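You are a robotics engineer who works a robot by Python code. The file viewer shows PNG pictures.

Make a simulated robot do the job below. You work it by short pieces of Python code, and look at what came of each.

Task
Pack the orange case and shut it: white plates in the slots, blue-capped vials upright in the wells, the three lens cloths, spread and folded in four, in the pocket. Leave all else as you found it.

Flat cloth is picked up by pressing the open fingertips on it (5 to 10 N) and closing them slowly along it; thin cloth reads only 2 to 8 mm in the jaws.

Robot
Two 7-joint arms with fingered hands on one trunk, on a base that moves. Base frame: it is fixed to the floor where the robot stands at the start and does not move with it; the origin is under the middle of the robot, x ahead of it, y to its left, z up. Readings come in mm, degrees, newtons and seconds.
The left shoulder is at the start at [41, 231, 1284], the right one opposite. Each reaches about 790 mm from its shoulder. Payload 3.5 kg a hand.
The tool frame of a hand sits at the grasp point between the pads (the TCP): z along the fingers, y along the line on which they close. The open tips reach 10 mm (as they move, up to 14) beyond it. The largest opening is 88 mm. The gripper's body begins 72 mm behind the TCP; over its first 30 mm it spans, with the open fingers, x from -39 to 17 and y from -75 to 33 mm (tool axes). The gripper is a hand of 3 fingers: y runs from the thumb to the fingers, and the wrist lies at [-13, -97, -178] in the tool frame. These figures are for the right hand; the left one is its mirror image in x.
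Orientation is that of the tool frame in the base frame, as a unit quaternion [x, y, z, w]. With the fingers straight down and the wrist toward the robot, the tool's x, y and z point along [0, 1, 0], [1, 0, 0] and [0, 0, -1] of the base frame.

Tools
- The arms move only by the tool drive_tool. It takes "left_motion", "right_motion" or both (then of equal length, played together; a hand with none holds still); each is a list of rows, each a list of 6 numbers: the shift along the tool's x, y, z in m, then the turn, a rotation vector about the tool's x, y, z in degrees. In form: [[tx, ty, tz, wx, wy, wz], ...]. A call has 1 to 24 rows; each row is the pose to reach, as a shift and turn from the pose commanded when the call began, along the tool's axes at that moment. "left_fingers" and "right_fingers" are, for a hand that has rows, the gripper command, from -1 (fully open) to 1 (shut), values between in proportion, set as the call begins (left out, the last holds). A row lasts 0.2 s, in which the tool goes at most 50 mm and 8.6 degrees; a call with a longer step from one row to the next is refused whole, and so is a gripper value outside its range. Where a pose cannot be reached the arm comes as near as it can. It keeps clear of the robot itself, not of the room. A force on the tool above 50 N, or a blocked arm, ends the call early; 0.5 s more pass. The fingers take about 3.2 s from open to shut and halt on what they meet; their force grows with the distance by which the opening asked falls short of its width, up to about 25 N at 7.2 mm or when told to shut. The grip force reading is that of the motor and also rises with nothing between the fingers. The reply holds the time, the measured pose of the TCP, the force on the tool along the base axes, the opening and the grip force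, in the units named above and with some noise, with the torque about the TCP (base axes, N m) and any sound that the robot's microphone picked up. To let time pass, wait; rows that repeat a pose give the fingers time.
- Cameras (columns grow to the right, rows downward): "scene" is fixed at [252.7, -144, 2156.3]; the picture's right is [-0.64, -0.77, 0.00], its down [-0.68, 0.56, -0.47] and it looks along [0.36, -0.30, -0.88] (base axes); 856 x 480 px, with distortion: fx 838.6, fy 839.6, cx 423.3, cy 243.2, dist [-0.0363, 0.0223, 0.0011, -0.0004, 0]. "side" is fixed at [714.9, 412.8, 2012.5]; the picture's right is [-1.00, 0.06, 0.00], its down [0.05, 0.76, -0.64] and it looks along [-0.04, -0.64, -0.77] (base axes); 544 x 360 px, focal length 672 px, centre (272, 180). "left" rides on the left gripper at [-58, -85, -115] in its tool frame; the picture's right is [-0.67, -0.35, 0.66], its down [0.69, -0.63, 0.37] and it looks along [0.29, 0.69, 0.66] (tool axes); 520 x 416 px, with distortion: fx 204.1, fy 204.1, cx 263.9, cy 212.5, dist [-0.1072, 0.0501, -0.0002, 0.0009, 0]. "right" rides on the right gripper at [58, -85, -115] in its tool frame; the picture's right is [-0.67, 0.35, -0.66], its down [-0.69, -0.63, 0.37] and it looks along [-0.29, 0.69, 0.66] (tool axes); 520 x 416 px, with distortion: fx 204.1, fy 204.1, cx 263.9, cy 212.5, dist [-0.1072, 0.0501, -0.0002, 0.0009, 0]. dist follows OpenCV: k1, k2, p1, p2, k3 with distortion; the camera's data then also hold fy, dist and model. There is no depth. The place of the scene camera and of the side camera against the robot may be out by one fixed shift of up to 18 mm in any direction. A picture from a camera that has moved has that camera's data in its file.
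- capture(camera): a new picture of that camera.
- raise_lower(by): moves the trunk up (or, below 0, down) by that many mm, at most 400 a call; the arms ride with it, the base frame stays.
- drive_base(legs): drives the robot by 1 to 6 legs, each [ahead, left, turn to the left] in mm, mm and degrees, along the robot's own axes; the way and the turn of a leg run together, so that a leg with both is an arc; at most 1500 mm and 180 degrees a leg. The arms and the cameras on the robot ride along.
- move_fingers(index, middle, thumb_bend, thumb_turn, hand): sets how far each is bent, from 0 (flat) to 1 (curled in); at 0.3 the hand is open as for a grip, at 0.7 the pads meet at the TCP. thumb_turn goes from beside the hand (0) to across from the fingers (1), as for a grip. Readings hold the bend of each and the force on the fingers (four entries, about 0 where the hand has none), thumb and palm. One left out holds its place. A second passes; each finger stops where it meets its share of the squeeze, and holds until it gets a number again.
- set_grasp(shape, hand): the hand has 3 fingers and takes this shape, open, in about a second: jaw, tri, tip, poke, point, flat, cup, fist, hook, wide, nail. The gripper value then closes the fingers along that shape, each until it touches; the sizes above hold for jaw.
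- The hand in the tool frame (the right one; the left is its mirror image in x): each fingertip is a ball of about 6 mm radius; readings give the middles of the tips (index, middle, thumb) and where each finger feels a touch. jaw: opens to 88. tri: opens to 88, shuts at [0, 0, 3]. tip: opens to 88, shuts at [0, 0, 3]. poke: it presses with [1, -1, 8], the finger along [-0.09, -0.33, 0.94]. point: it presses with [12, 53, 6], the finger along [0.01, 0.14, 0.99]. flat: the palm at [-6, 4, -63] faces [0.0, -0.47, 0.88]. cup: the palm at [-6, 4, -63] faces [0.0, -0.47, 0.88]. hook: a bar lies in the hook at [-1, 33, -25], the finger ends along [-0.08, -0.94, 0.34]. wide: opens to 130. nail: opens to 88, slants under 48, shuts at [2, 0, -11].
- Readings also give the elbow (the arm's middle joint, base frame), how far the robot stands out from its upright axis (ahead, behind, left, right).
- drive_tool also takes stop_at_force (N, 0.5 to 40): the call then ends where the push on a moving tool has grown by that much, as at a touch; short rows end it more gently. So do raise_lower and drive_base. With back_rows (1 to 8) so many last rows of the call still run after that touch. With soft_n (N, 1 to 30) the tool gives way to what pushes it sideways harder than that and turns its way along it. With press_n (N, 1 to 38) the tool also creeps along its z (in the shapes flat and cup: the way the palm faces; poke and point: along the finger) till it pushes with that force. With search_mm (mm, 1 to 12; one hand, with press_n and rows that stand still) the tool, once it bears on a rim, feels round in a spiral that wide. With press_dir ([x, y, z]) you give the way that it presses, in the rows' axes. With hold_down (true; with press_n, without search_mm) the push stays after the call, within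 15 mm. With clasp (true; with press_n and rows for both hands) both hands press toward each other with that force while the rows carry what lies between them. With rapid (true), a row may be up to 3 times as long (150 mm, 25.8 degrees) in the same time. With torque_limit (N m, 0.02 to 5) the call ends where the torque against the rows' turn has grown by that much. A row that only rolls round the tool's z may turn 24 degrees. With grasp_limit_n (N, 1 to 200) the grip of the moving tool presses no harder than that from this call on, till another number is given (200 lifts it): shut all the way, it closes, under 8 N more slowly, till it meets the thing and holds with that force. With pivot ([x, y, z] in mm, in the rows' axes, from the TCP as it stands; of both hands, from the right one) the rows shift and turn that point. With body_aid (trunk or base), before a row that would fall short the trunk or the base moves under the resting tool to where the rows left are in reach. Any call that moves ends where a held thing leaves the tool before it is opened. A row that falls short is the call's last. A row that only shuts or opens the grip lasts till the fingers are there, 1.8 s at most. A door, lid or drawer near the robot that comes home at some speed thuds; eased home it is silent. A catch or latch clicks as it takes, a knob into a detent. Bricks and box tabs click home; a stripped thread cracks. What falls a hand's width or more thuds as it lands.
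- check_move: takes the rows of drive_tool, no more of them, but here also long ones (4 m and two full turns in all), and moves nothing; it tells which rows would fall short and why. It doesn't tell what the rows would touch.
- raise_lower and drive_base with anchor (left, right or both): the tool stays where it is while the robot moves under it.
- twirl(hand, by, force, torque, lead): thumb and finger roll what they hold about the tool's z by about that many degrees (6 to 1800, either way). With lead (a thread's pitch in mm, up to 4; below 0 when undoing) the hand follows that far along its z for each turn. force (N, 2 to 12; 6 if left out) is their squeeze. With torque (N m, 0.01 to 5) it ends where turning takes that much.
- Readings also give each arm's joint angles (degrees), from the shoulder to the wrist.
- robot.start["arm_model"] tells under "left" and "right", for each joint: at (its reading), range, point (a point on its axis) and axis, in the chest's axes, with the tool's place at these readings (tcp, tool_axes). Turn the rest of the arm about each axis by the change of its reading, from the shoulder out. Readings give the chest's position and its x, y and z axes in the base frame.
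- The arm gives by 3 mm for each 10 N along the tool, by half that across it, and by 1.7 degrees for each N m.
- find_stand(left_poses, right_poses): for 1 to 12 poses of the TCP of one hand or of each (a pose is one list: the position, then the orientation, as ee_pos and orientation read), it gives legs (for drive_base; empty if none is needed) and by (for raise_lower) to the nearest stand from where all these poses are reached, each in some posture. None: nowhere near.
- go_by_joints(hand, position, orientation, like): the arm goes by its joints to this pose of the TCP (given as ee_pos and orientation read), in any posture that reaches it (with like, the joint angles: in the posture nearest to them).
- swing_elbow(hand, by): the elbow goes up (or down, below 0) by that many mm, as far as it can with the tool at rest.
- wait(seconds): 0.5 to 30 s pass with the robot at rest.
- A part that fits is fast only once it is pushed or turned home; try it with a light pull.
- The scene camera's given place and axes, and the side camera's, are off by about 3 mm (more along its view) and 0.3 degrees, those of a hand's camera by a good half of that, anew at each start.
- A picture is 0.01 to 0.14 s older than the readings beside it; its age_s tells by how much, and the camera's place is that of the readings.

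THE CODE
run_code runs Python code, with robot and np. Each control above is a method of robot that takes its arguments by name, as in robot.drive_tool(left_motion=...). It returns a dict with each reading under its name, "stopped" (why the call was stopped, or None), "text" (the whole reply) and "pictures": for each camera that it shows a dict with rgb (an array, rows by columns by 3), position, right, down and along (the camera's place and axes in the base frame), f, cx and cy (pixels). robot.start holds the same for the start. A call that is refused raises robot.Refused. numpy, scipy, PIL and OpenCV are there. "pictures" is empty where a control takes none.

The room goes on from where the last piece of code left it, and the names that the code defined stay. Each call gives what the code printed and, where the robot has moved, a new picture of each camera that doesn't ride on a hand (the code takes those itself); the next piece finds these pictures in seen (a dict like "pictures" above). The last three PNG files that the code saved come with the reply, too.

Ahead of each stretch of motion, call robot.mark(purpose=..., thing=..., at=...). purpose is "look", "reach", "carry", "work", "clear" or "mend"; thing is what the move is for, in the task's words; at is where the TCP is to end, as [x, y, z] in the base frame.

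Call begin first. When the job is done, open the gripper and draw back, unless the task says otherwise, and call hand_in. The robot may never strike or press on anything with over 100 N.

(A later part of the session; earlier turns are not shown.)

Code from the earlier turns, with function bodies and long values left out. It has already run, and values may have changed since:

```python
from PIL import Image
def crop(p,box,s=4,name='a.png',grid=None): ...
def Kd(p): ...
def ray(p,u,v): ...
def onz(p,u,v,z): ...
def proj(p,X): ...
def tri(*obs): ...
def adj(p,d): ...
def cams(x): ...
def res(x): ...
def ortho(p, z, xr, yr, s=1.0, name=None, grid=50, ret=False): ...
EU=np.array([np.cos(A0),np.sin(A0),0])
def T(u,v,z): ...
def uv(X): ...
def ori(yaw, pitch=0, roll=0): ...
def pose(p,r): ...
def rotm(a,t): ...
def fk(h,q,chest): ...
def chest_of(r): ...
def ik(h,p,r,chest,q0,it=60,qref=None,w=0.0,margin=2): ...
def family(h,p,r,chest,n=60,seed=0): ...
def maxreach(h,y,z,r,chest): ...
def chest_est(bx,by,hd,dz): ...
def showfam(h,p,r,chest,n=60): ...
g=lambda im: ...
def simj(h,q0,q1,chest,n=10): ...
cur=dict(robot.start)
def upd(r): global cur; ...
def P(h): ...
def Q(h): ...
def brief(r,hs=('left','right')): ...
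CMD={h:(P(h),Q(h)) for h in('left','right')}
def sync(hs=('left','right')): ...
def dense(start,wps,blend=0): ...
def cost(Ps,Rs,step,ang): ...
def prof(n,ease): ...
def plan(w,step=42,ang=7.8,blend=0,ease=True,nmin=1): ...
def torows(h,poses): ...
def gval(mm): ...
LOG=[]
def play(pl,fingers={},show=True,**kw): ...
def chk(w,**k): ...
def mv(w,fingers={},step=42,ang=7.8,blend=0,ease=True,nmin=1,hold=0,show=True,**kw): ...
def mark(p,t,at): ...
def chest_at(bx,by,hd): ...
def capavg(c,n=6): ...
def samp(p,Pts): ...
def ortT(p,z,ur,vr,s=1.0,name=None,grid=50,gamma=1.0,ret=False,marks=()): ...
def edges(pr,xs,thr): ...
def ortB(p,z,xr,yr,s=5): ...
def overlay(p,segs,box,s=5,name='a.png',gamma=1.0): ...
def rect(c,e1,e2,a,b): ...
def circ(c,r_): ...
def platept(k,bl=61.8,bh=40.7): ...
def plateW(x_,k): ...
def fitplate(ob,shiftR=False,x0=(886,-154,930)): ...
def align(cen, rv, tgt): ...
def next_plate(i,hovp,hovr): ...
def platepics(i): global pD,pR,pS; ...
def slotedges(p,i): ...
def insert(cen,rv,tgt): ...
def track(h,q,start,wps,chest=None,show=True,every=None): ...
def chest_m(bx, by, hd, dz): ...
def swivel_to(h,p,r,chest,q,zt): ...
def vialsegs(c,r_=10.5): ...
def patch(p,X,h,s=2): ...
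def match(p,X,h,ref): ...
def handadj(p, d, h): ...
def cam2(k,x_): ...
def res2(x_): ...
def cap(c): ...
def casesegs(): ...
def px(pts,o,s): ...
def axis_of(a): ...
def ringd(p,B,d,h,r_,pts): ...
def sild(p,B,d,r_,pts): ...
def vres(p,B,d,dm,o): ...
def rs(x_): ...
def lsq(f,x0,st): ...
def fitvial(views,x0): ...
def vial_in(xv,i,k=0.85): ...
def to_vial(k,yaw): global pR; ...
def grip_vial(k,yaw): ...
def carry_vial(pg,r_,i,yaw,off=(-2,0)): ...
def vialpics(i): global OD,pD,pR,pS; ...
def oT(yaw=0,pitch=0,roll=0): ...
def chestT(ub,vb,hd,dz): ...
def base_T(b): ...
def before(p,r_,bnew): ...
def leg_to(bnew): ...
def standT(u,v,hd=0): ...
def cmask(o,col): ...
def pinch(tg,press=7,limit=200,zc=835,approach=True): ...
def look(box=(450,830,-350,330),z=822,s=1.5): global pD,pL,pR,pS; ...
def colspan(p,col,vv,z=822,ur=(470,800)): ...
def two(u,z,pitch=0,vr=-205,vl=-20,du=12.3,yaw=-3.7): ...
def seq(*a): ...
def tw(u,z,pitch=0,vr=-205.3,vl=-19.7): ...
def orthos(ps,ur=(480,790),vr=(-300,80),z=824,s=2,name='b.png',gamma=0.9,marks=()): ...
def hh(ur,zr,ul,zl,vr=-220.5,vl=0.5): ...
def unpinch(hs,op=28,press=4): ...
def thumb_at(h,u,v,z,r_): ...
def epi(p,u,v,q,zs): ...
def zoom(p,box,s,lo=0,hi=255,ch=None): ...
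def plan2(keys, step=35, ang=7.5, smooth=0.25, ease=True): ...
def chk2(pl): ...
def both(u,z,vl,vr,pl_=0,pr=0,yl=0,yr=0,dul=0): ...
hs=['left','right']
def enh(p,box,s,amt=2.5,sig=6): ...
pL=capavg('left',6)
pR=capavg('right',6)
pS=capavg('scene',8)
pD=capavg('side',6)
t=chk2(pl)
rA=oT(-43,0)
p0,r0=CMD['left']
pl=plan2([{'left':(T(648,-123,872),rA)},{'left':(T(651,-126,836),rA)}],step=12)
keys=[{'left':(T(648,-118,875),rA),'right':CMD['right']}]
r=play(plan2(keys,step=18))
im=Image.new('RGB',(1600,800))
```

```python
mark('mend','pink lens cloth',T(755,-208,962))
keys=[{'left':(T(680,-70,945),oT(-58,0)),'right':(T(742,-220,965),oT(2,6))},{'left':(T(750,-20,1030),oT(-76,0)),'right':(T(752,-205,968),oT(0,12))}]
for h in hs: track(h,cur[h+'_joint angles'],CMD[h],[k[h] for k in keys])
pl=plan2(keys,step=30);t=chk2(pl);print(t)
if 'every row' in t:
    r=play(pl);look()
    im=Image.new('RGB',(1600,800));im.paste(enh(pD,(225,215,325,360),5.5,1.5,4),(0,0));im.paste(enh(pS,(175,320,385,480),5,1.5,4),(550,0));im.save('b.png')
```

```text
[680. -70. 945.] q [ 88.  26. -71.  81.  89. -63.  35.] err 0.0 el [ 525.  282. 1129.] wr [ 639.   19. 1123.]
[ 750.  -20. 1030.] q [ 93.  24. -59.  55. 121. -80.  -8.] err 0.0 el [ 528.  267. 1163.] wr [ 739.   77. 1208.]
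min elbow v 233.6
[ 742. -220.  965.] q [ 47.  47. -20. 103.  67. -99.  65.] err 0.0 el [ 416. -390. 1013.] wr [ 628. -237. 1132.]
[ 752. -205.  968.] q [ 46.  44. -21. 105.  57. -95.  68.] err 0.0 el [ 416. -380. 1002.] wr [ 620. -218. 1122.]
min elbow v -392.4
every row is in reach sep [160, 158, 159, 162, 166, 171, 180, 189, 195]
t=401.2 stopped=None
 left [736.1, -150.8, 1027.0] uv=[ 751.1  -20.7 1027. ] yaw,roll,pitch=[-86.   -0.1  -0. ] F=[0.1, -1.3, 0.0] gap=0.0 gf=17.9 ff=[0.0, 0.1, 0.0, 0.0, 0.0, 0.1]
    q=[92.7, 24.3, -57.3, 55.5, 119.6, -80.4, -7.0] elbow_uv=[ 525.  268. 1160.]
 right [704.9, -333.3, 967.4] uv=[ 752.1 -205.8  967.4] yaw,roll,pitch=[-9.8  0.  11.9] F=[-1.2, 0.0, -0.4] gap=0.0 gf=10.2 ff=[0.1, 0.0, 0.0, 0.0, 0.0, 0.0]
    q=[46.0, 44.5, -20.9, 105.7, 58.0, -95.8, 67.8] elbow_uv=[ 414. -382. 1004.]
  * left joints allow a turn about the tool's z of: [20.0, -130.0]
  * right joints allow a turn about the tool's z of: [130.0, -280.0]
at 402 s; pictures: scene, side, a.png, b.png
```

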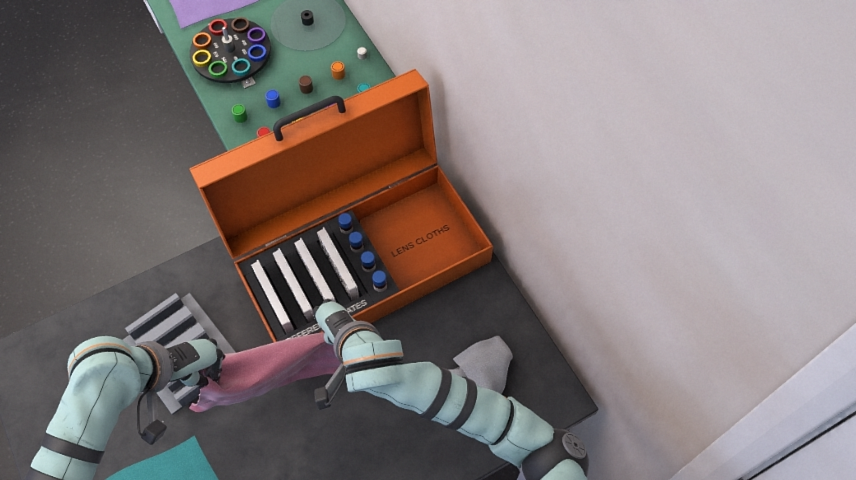

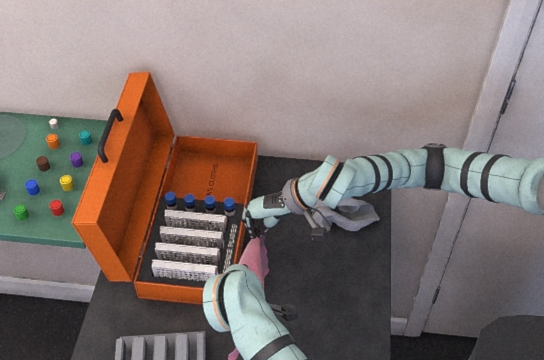

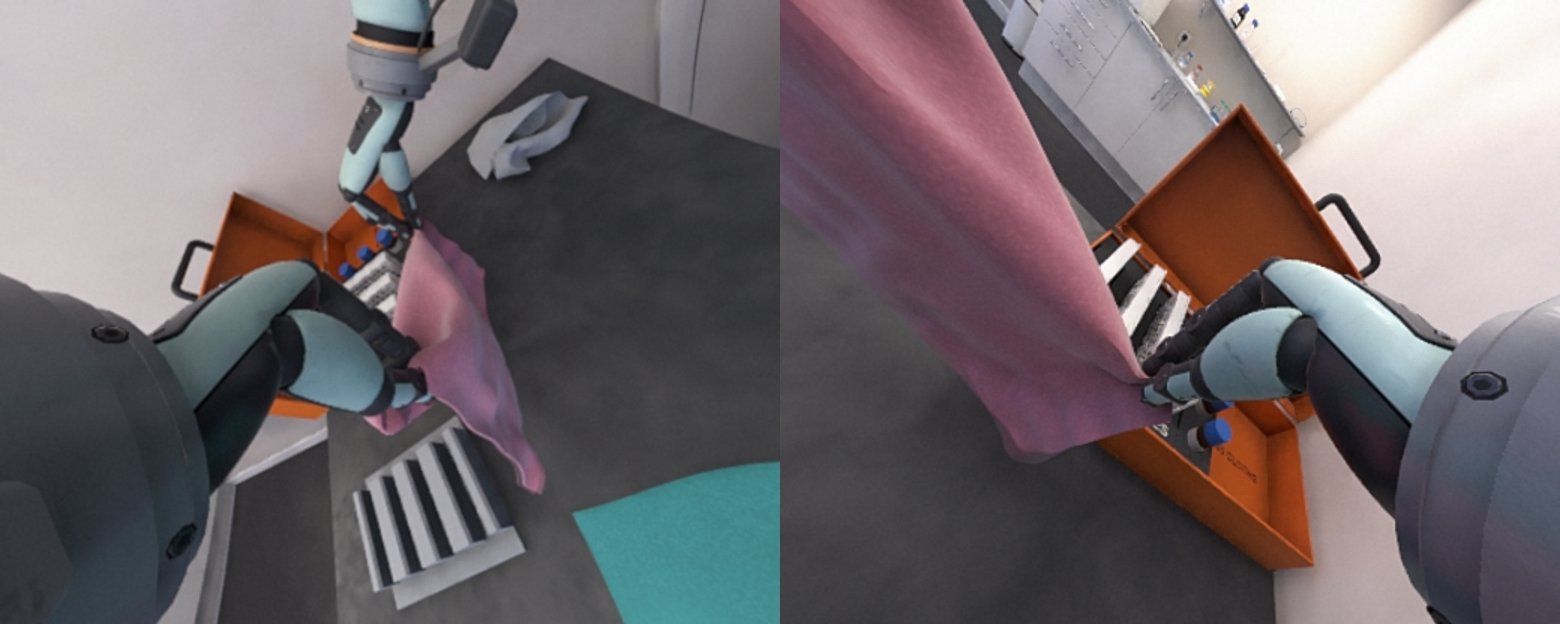

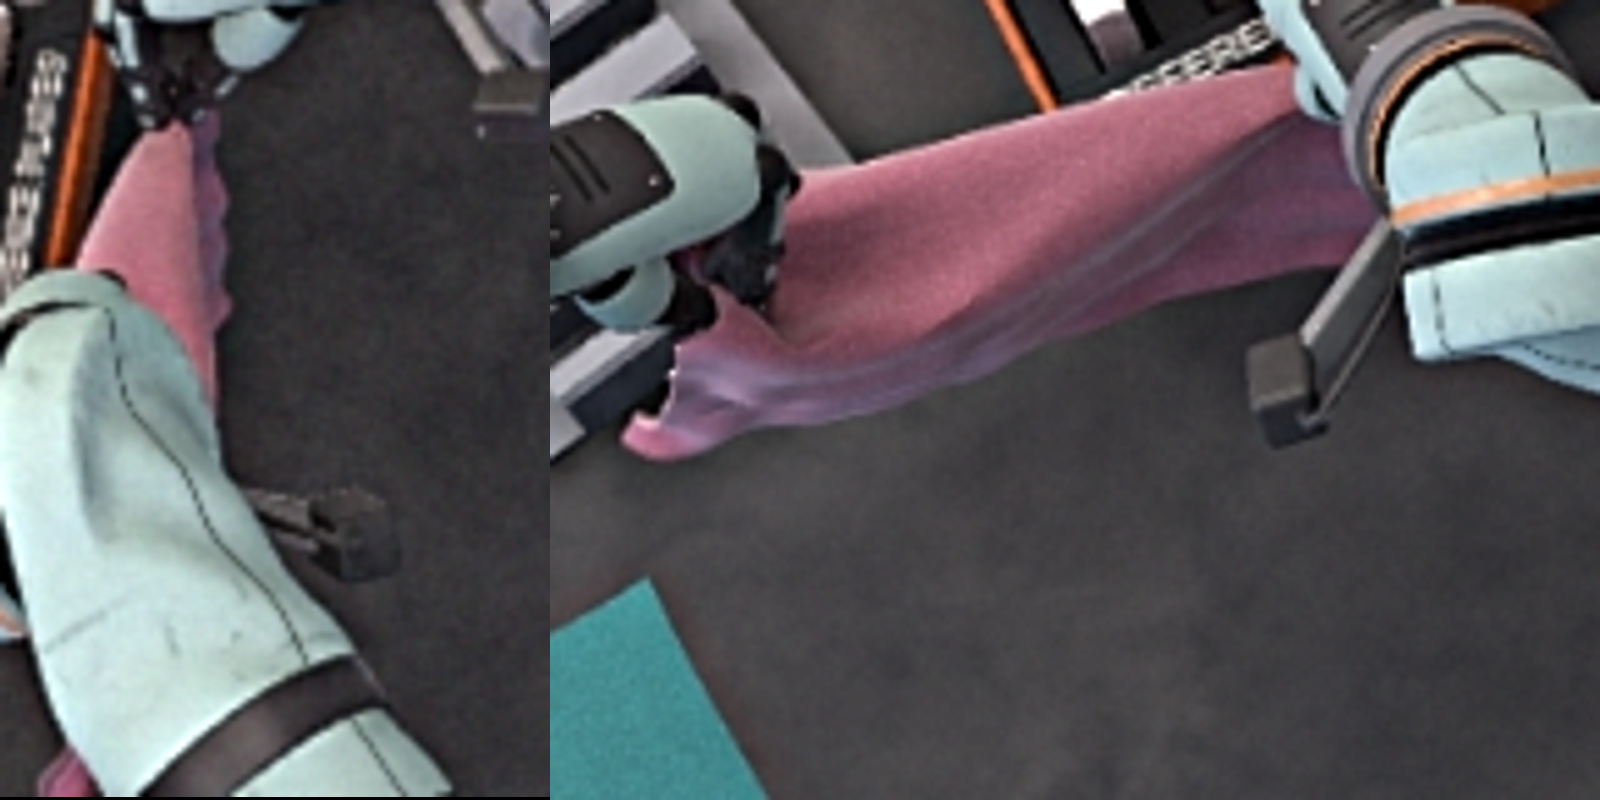

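```python
for n,o in dict(lc=[(pL,355,327),(pS,190,407)]).items():
    X,e=tri(*o);print(n,uv(X),e)
mark('mend','pink lens cloth',T(615,-210,845))
keys=[{'left':(T(765,-22,1003),oT(-76,0)),'right':(T(768,-208,942),oT(0,14))},{'left':(T(715,-22,968),oT(-80,0)),'right':(T(718,-210,908),oT(0,18))},{'left':(T(612,-22,898),oT(-85,0)),'right':(T(612,-212,846),oT(0,24))}]
for h in hs: track(h,cur[h+'_joint angles'],CMD[h],[k[h] for k in keys])
pl=plan2(keys,step=25,smooth=0.15);t=chk2(pl);print(t)
if 'every row' in t:
    r=play(pl);look()
    orthos([pL,pR,pS,pD],(560,780),(-260,60),824,2.5)
```

```text
lc [756.7  32.8 922.8] [8.3, 8.3]
[ 765.  -22. 1003.] q [ 92.  20. -57.  47. 119. -79. -13.] err 0.0 el [ 527.  249. 1149.] wr [ 754.   75. 1181.]
[715. -22. 968.] q [ 85.  26. -60.  67. 114. -74.  -8.] err 0.0 el [ 524.  292. 1120.] wr [ 711.   76. 1146.]
[612. -22. 898.] q [ 74.  33. -65.  94. 100. -66.   3.] err 0.0 el [ 504.  340. 1074.] wr [ 616.   76. 1076.]
min elbow v 248.8
[ 768. -208.  942.] q [ 44.  43. -22. 101.  50. -87.  64.] err 0.0 el [ 411. -376.  992.] wr [ 631. -221. 1091.]
[ 718. -210.  908.] q [ 32.  45. -22. 113.  40. -82.  68.] err 0.0 el [ 358. -396.  962.] wr [ 571. -223. 1047.]
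[ 612. -212.  846.] q [  7.  45. -24. 129.  15. -71.  73.] err 0.0 el [ 239. -414.  930.] wr [ 451. -225.  969.]
min elbow v -414.0
every row is in reach sep [195, 195, 196, 197, 197, 197, 197, 197, 197, 196]
t=404.9 stopped=None
 left [599.8, -128.6, 895.4] uv=[613.  -22.5 895.4] yaw,roll,pitch=[-94.8  -0.3  -0.1] F=[1.0, 0.5, -1.1] gap=0.0 gf=18.3 ff=[0.0, 0.0, 0.0, 0.0, 0.0, 0.0]
    q=[74.9, 33.1, -66.1, 93.4, 100.5, -64.8, 2.7] elbow_uv=[ 502.  340. 1077.]
 right [565.5, -315.1, 845.9] uv=[ 611.6 -212.1  845.9] yaw,roll,pitch=[-9.9  0.1 23.9] F=[-1.2, 1.9, -1.2] gap=0.0 gf=10.1 ff=[0.0, 0.0, 0.0, 0.1, 0.1, 0.1]
    q=[7.6, 45.5, -24.1, 129.6, 15.2, -71.6, 73.3] elbow_uv=[ 238. -415.  930.]
  * left joints allow a turn about the tool's z of: [120.0, -110.0]
  * right joints allow a turn about the tool's z of: [70.0, -70.0]
at 405 s; pictures: scene, side, a.png, b.png
```

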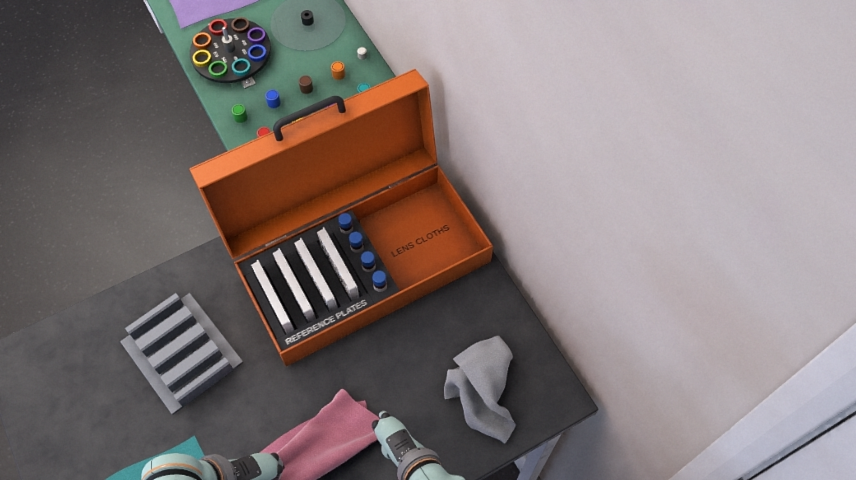

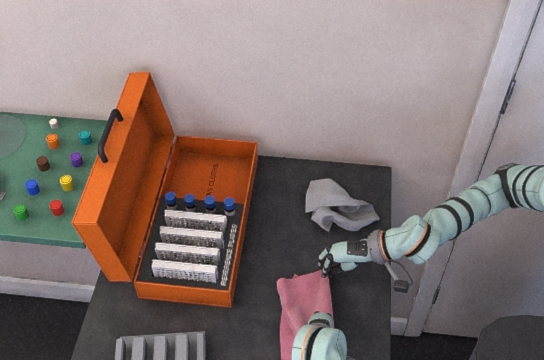

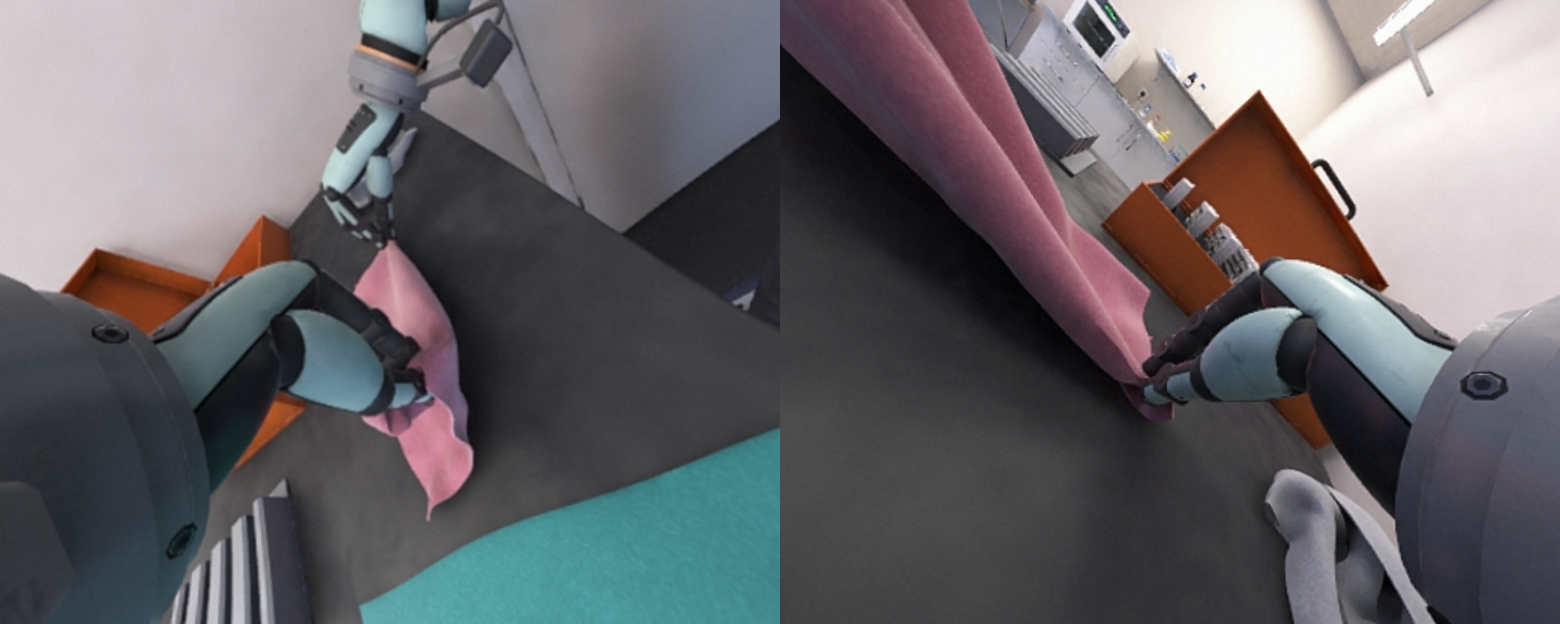

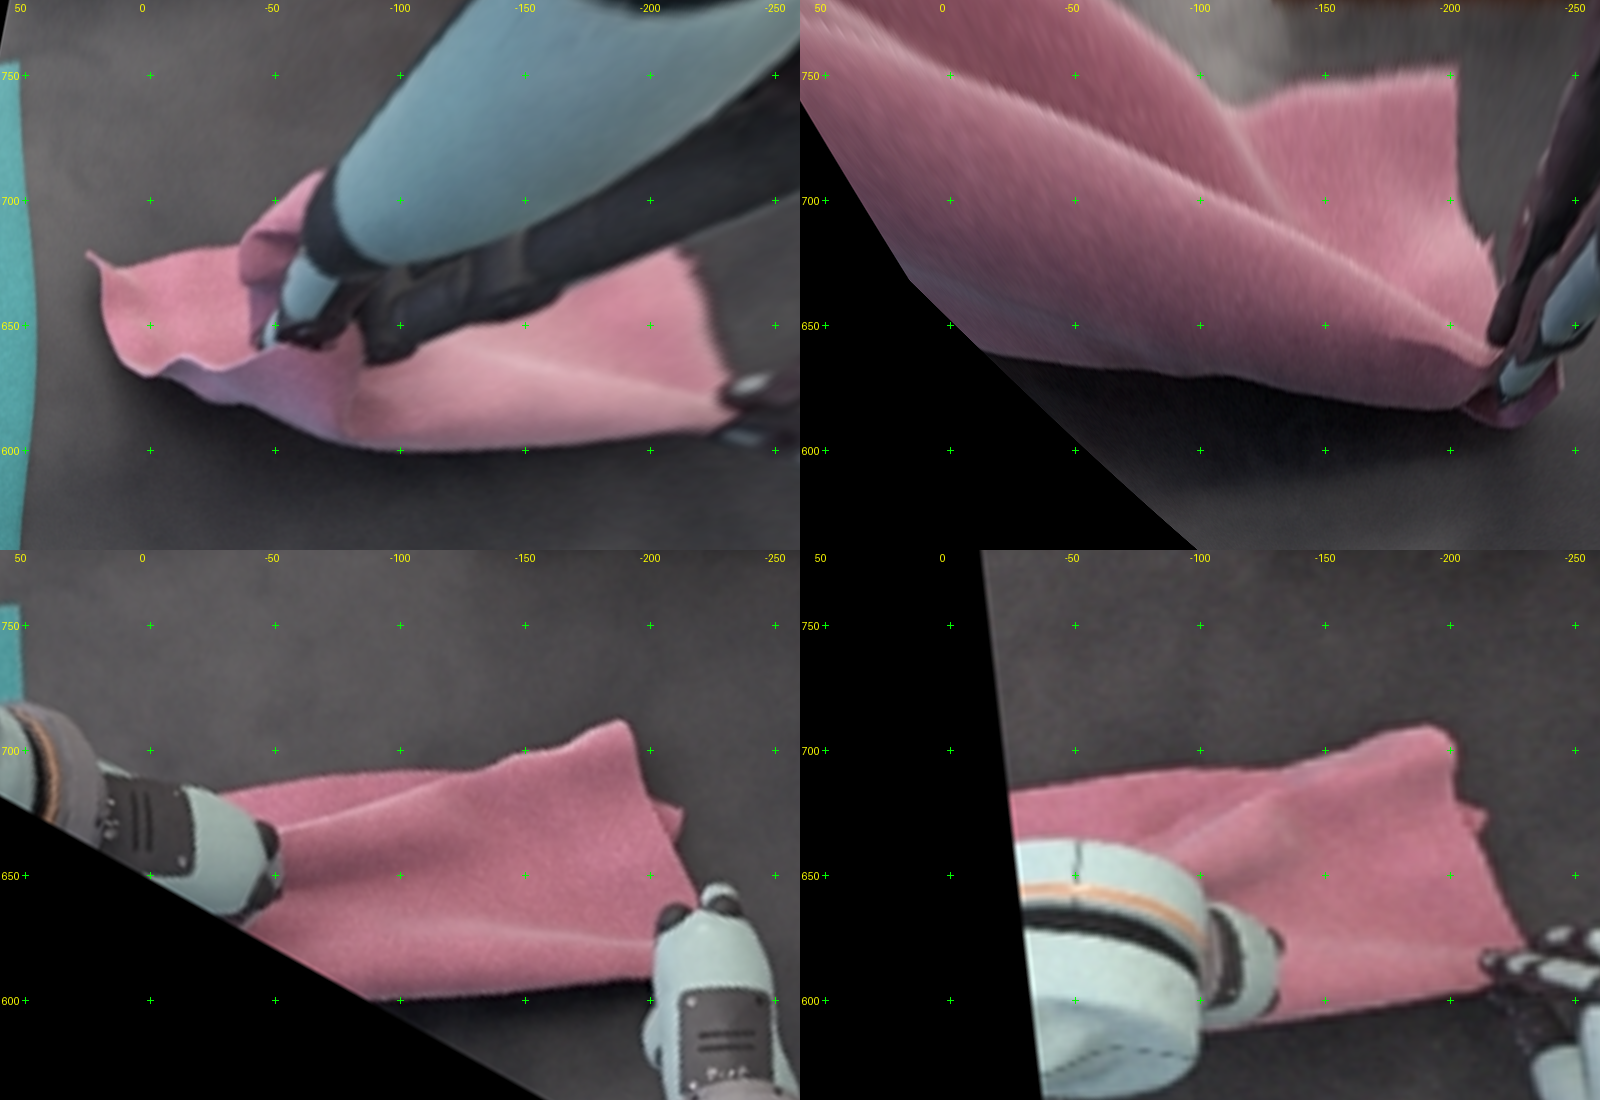

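```python
pL=capavg('left',10);pD=capavg('side',10);pS=capavg('scene',10);pR=capavg('right',8)
im=Image.new('RGB',(1800,1000));im.paste(enh(pL,(225,150,335,355),4.8,1.8,5),(0,0));im.paste(enh(pD,(268,255,345,335),7,2,4),(530,0));im.paste(enh(pS,(270,380,390,480),6,2,4),(1080,0));im.paste(enh(pR,(190,160,280,290),3.3,2,4),(530,565));im.save('a.png')
for n,o in dict(lc=[(pL,286,346),(pS,232,480)]).items(): pass
for pt in [(286.5,346),(314,308),(312,275),(298,262)]:
    print(pt,[(z,uv(onz(pL,*pt,z)).round()[:2].tolist()) for z in (822,835,850,870)])
```

```text
(286.5, 346) [(822, [678.0, 25.0]), (835, [669.0, 28.0]), (850, [659.0, 30.0]), (870, [645.0, 34.0])]
(314, 308) [(822, [635.0, 8.0]), (835, [629.0, 11.0]), (850, [622.0, 15.0]), (870, [613.0, 20.0])]
(312, 275) [(822, [622.0, -21.0]), (835, [617.0, -15.0]), (850, [611.0, -9.0]), (870, [603.0, -1.0])]
(298, 262) [(822, [630.0, -41.0]), (835, [624.0, -35.0]), (850, [618.0, -27.0]), (870, [609.0, -16.0])]
at 405 s; pictures: a.png
```

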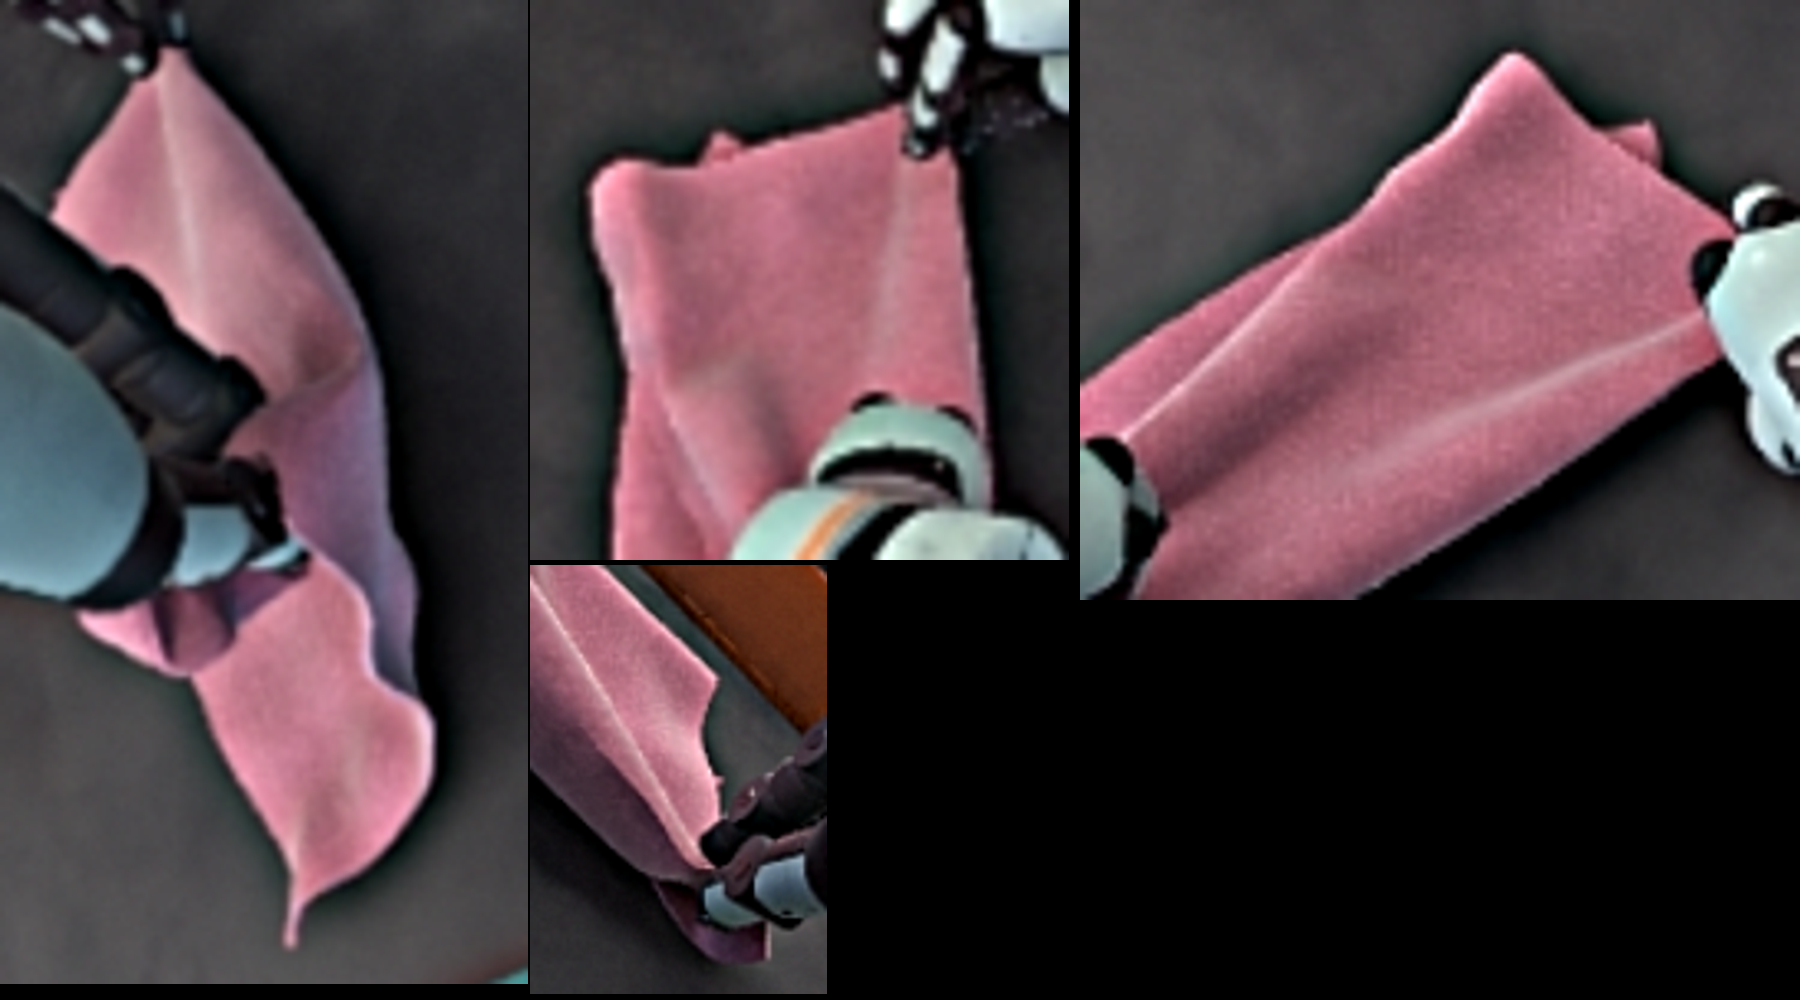

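```python
mark('mend','pink lens cloth',T(594,-212,837))
rL=oT(-85,0);rR=oT(0,24)
keys=[{'left':(T(585,-19,868),rL),'right':(T(603,-212,841),rR)},{'left':(T(566,-16,848),rL),'right':(T(594,-212,838),rR)},{'left':(T(590,-13,858),rL),'right':(T(594,-212,838),rR)},{'left':(T(622,-12,856),rL),'right':(T(594,-212,838),rR)},{'left':(T(610,-12,836),rL),'right':(T(594,-212,838),rR)}]
pl=plan2(keys,step=16,smooth=0.1);t=chk2(pl);print(t)
if 'every row' in t:
    r=play(pl,show=False)
    pl={'left':[CMD['left']]*5+[(CMD['left'][0]+[0,0,z_],rL) for z_ in (6,18,32)],'right':[CMD['right']]*2+[(CMD['right'][0]+[0,0,z_]-EU*d_,rR) for z_,d_ in ((1,0),(3,0),(4,0),(10,3),(22,8),(36,12))]}
    r=play(pl,{'left':gval(32),'right':gval(30)})
    look();orthos([pL,pR,pS,pD],(540,760),(-260,60),824,2.5)
```

```text
every row is in reach sep [196, 195, 195, 196, 198, 199, 200, 201, 202, 200, 200]
t=410.5 stopped=None
 left [599.1, -118.4, 865.2] uv=[610.6 -12.6 865.2] yaw,roll,pitch=[-94.8  -0.3  -0.1] F=[4.6, -0.1, -0.5] gap=32.8 gf=0.0 ff=[0.1, 0.0, 0.0, 0.0, 0.1, 0.0]
    q=[71.3, 33.4, -67.0, 93.0, 97.8, -62.3, -0.2] elbow_uv=[ 495.  347. 1060.]
 right [536.2, -310.2, 873.6] uv=[ 581.9 -212.4  873.6] yaw,roll,pitch=[-9.9  0.1 23.9] F=[-1.5, 0.0, -2.0] gap=28.8 gf=0.2 ff=[0.0, 0.1, 0.0, 0.0, 0.0, 0.1]
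    q=[3.8, 46.5, -20.8, 138.3, 19.1, -78.0, 73.6] elbow_uv=[ 220. -421.  934.]
  * left joints allow a turn about the tool's z of: [230.0, -110.0]
  * right joints allow a turn about the tool's z of: [70.0, -70.0]
at 410 s; pictures: scene, side, a.png, b.png
```

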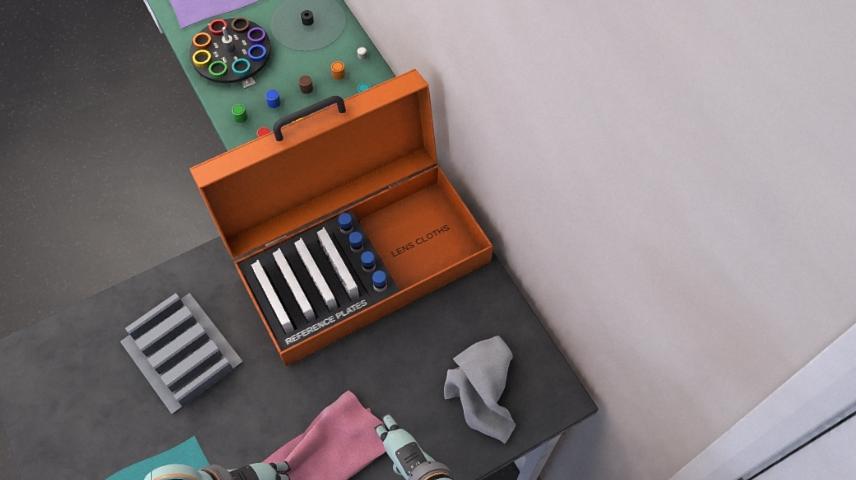

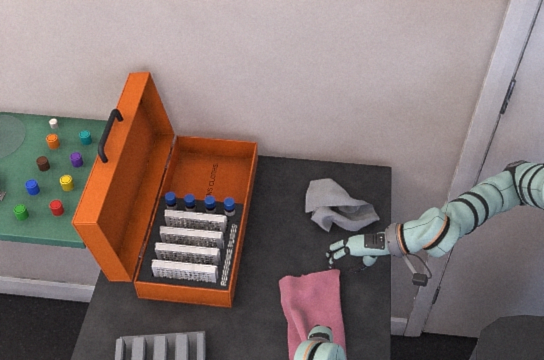

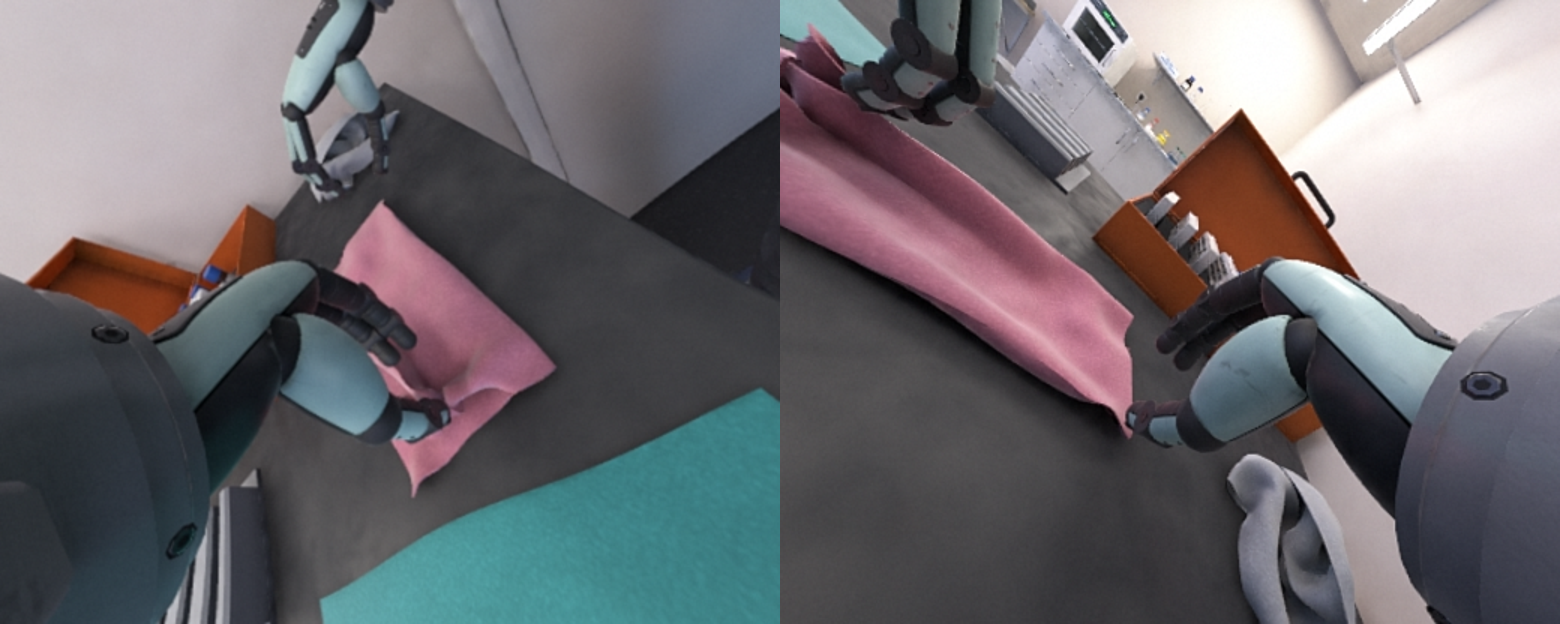

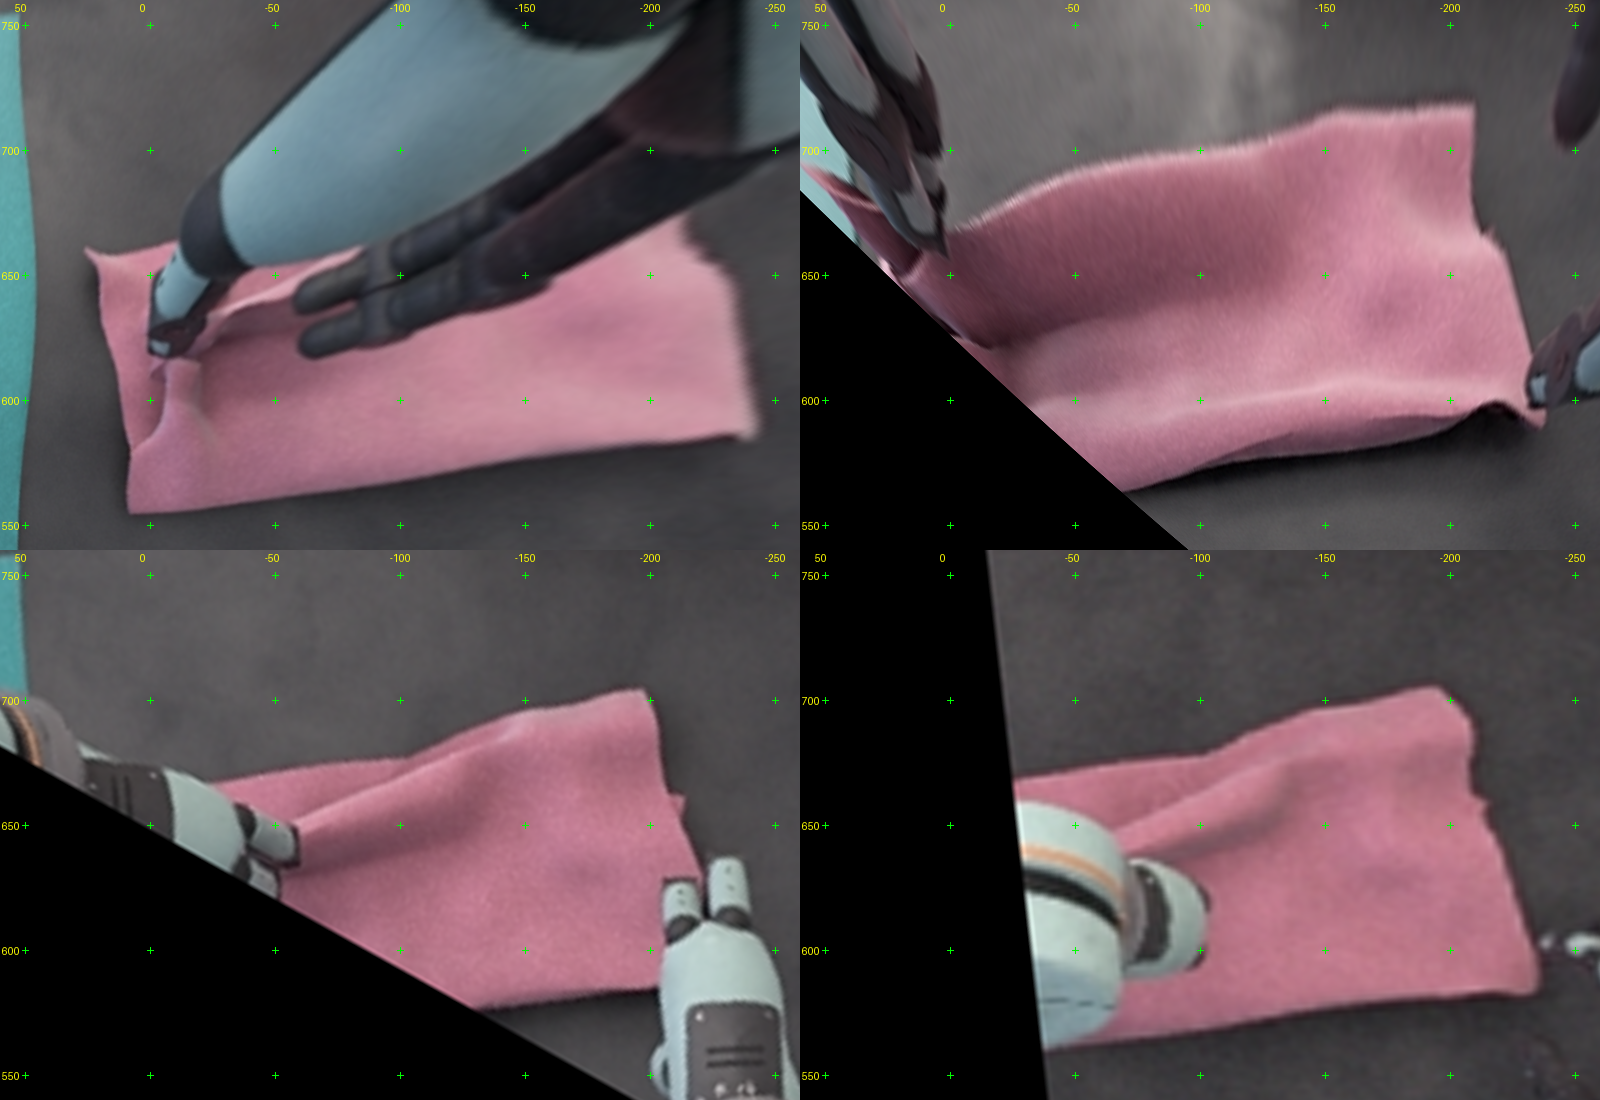

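```python
r97=oT(96)
mark('reach','pink lens cloth',T(636,-105,836))
keys=[{'left':(T(640,20,905),oT(-78,0)),'right':(T(610,-180,895),oT(35,12))},{'left':(T(725,45,900),oT(-75,0)),'right':(T(634,-115,880),oT(85,0))},{'left':(T(730,48,900),oT(-75,0)),'right':(T(636,-105,858),r97)}]
for h in hs: track(h,cur[h+'_joint angles'],CMD[h],[k[h] for k in keys])
pl=plan2(keys,step=35);t=chk2(pl);print(t)
if 'every row' in t:
    r=play(pl,{'right':gval(34)});look();orthos([pL,pR,pS,pD],(540,760),(-260,60),824,2.5,marks=[(636,-105)])
```

```text
[640.  20. 905.] q [ 74.  39. -65.  94. 101. -64.   4.] err 0.0 el [ 497.  371. 1086.] wr [ 632.  117. 1083.]
[725.  45. 900.] q [ 76.  33. -61.  71. 110. -67. -12.] err 0.0 el [ 506.  342. 1085.] wr [ 712.  142. 1078.]
[730.  48. 900.] q [ 76.  33. -61.  69. 111. -68. -14.] err 0.1 el [ 506.  340. 1085.] wr [ 717.  145. 1078.]
min elbow v 340.2
[ 610. -180.  895.] q [ 27.  69. -31. 126.  64. -54.  38.] err 0.0 el [ 313. -475. 1048.] wr [ 509. -266. 1049.]
[ 634. -115.  880.] q [ 55.  55. -48.  98. 116. -75. -22.] err 0.0 el [ 425. -406. 1056.] wr [ 638. -212. 1058.]
[ 636. -105.  858.] q [ 56.  50. -49.  90. 121. -81. -33.] err 0.0 el [ 438. -384. 1043.] wr [ 659. -200. 1036.]
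min elbow v -475.1
every row is in reach sep [202, 202, 202, 202, 201, 200, 196, 193, 190, 188, 186, 185, 184, 184, 184]
t=414.0 stopped=None
 left [728.0, -80.7, 897.2] uv=[731.   46.9 897.2] yaw,roll,pitch=[-85.   -0.2   0.1] F=[2.7, -0.9, -0.7] gap=32.8 gf=0.1 ff=[0.1, 0.0, 0.0, 0.1, 0.1, 0.0]
    q=[75.5, 33.3, -60.3, 70.1, 110.2, -67.5, -13.2] elbow_uv=[ 504.  341. 1084.]
 right [607.8, -213.8, 858.7] uv=[ 635.7 -105.   858.7] yaw,roll,pitch=[85.8  0.   0.2] F=[-0.3, 1.0, -1.3] gap=32.0 gf=0.1 ff=[0.0, 0.0, 0.0, 0.1, 0.1, 0.0]
    q=[56.2, 50.6, -49.9, 91.7, 120.9, -80.0, -32.9] elbow_uv=[ 436. -387. 1046.]
  * left joints allow a turn about the tool's z of: [40.0, -160.0]
  * right joints allow a turn about the tool's z of: [140.0, -210.0]
at 414 s; pictures: scene, side, a.png, b.png
```

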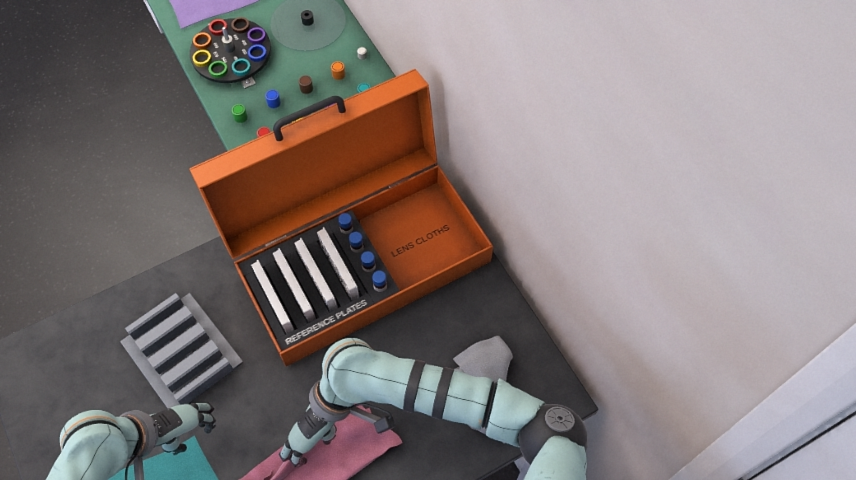

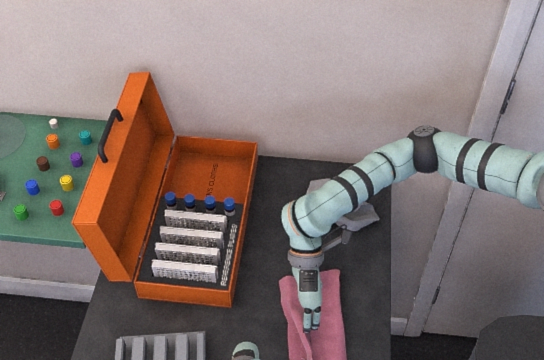

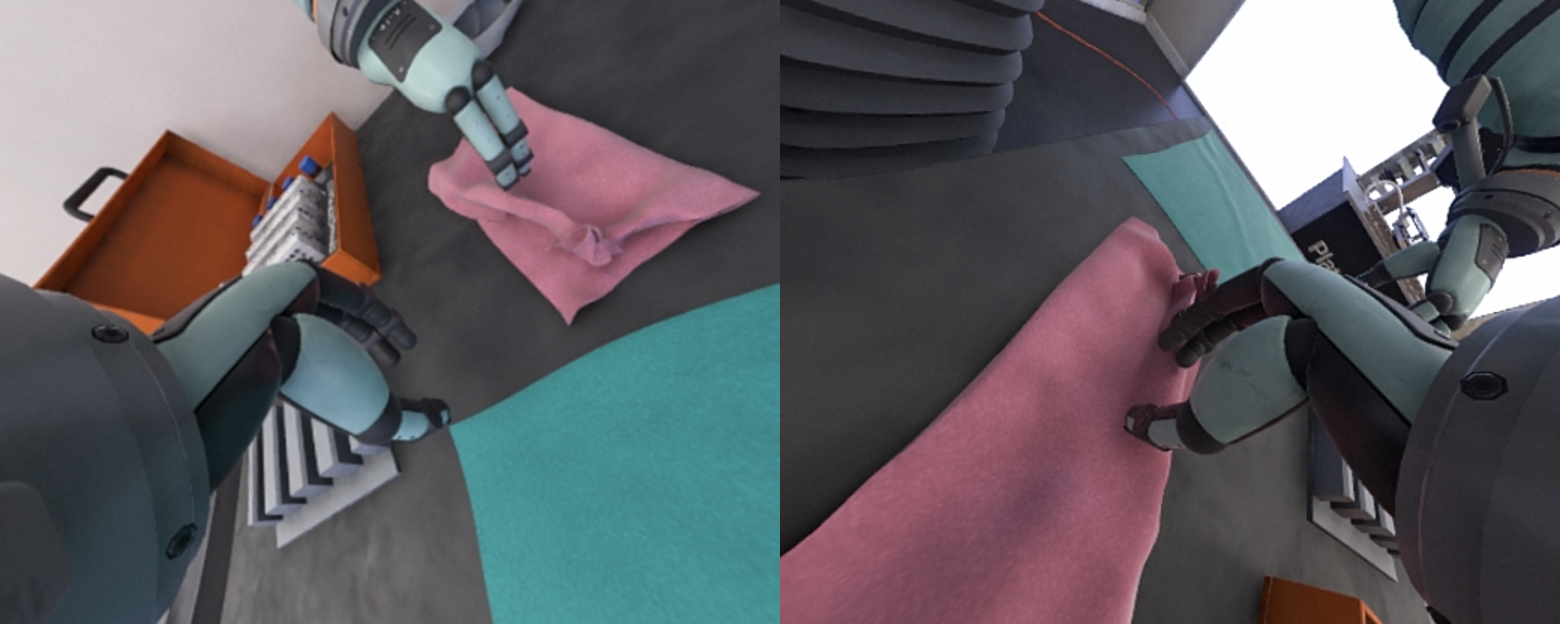

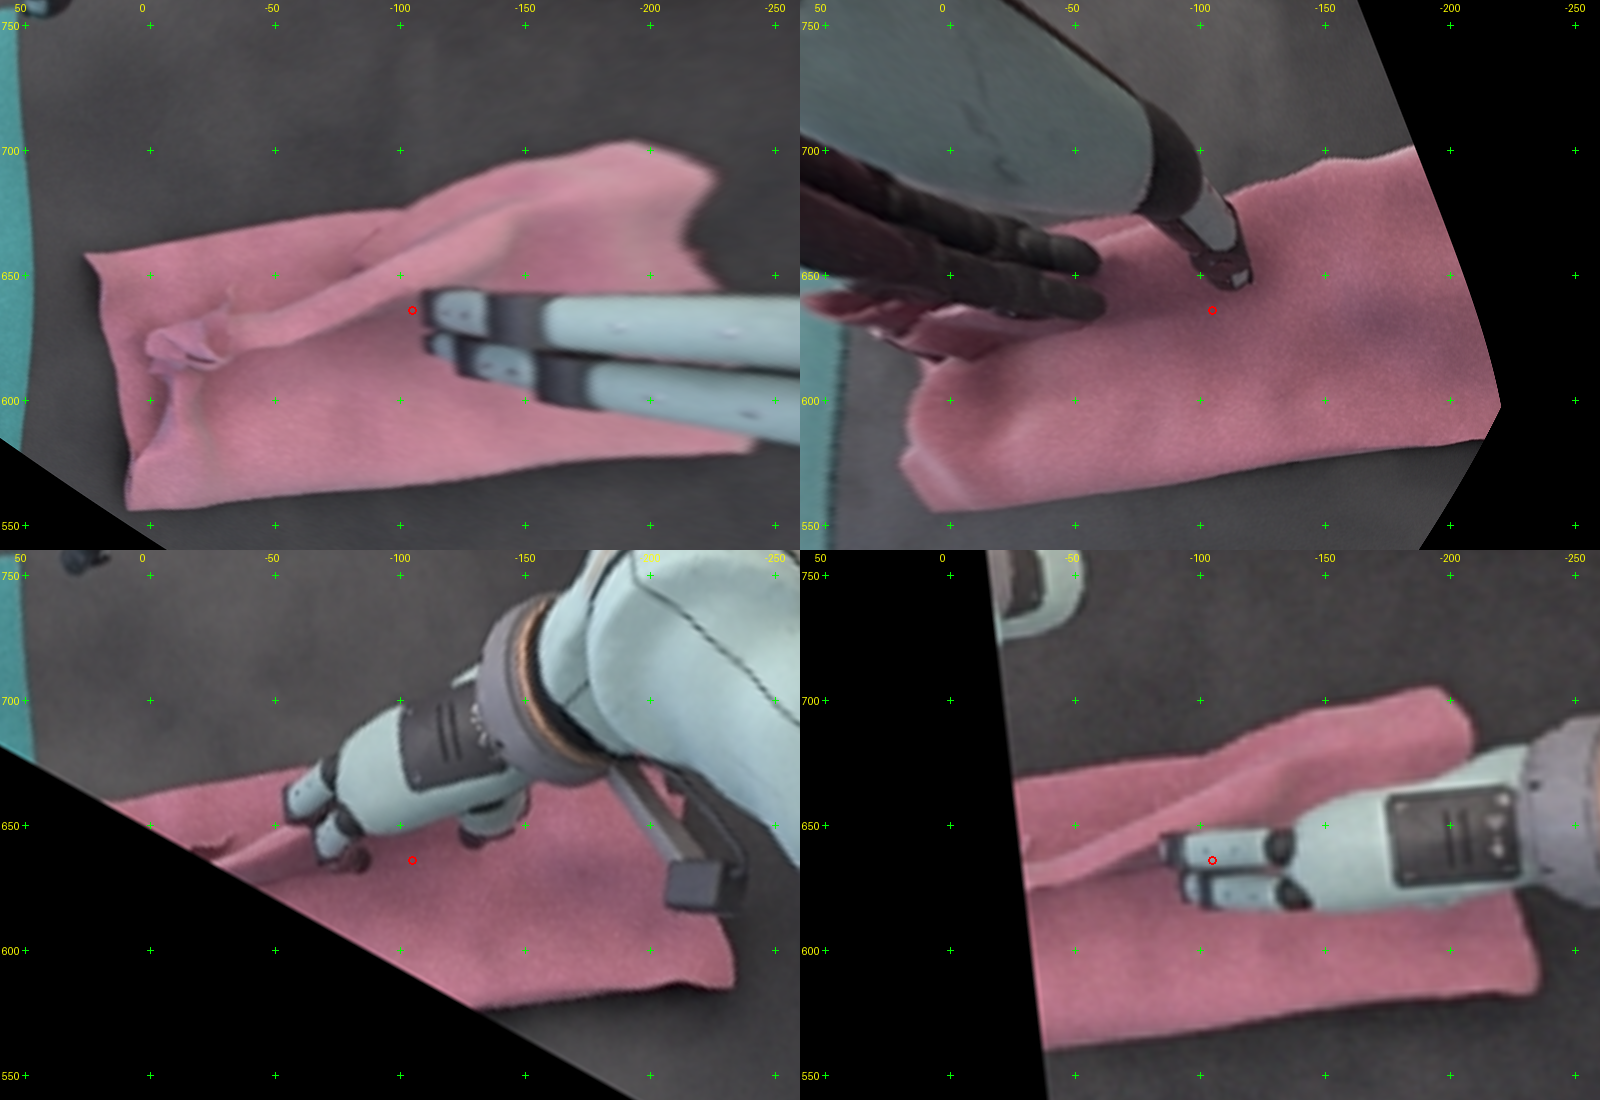

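```python
pL=capavg('left',12);pR=capavg('right',12)
im=Image.new('RGB',(1800,900));im.paste(enh(pL,(350,115,450,205),10,1.8,5),(0,0));im.paste(enh(pR,(225,140,305,230),10,1.8,5),(1000,0));im.save('a.png')
```

```text
at 414 s; pictures: a.png
```

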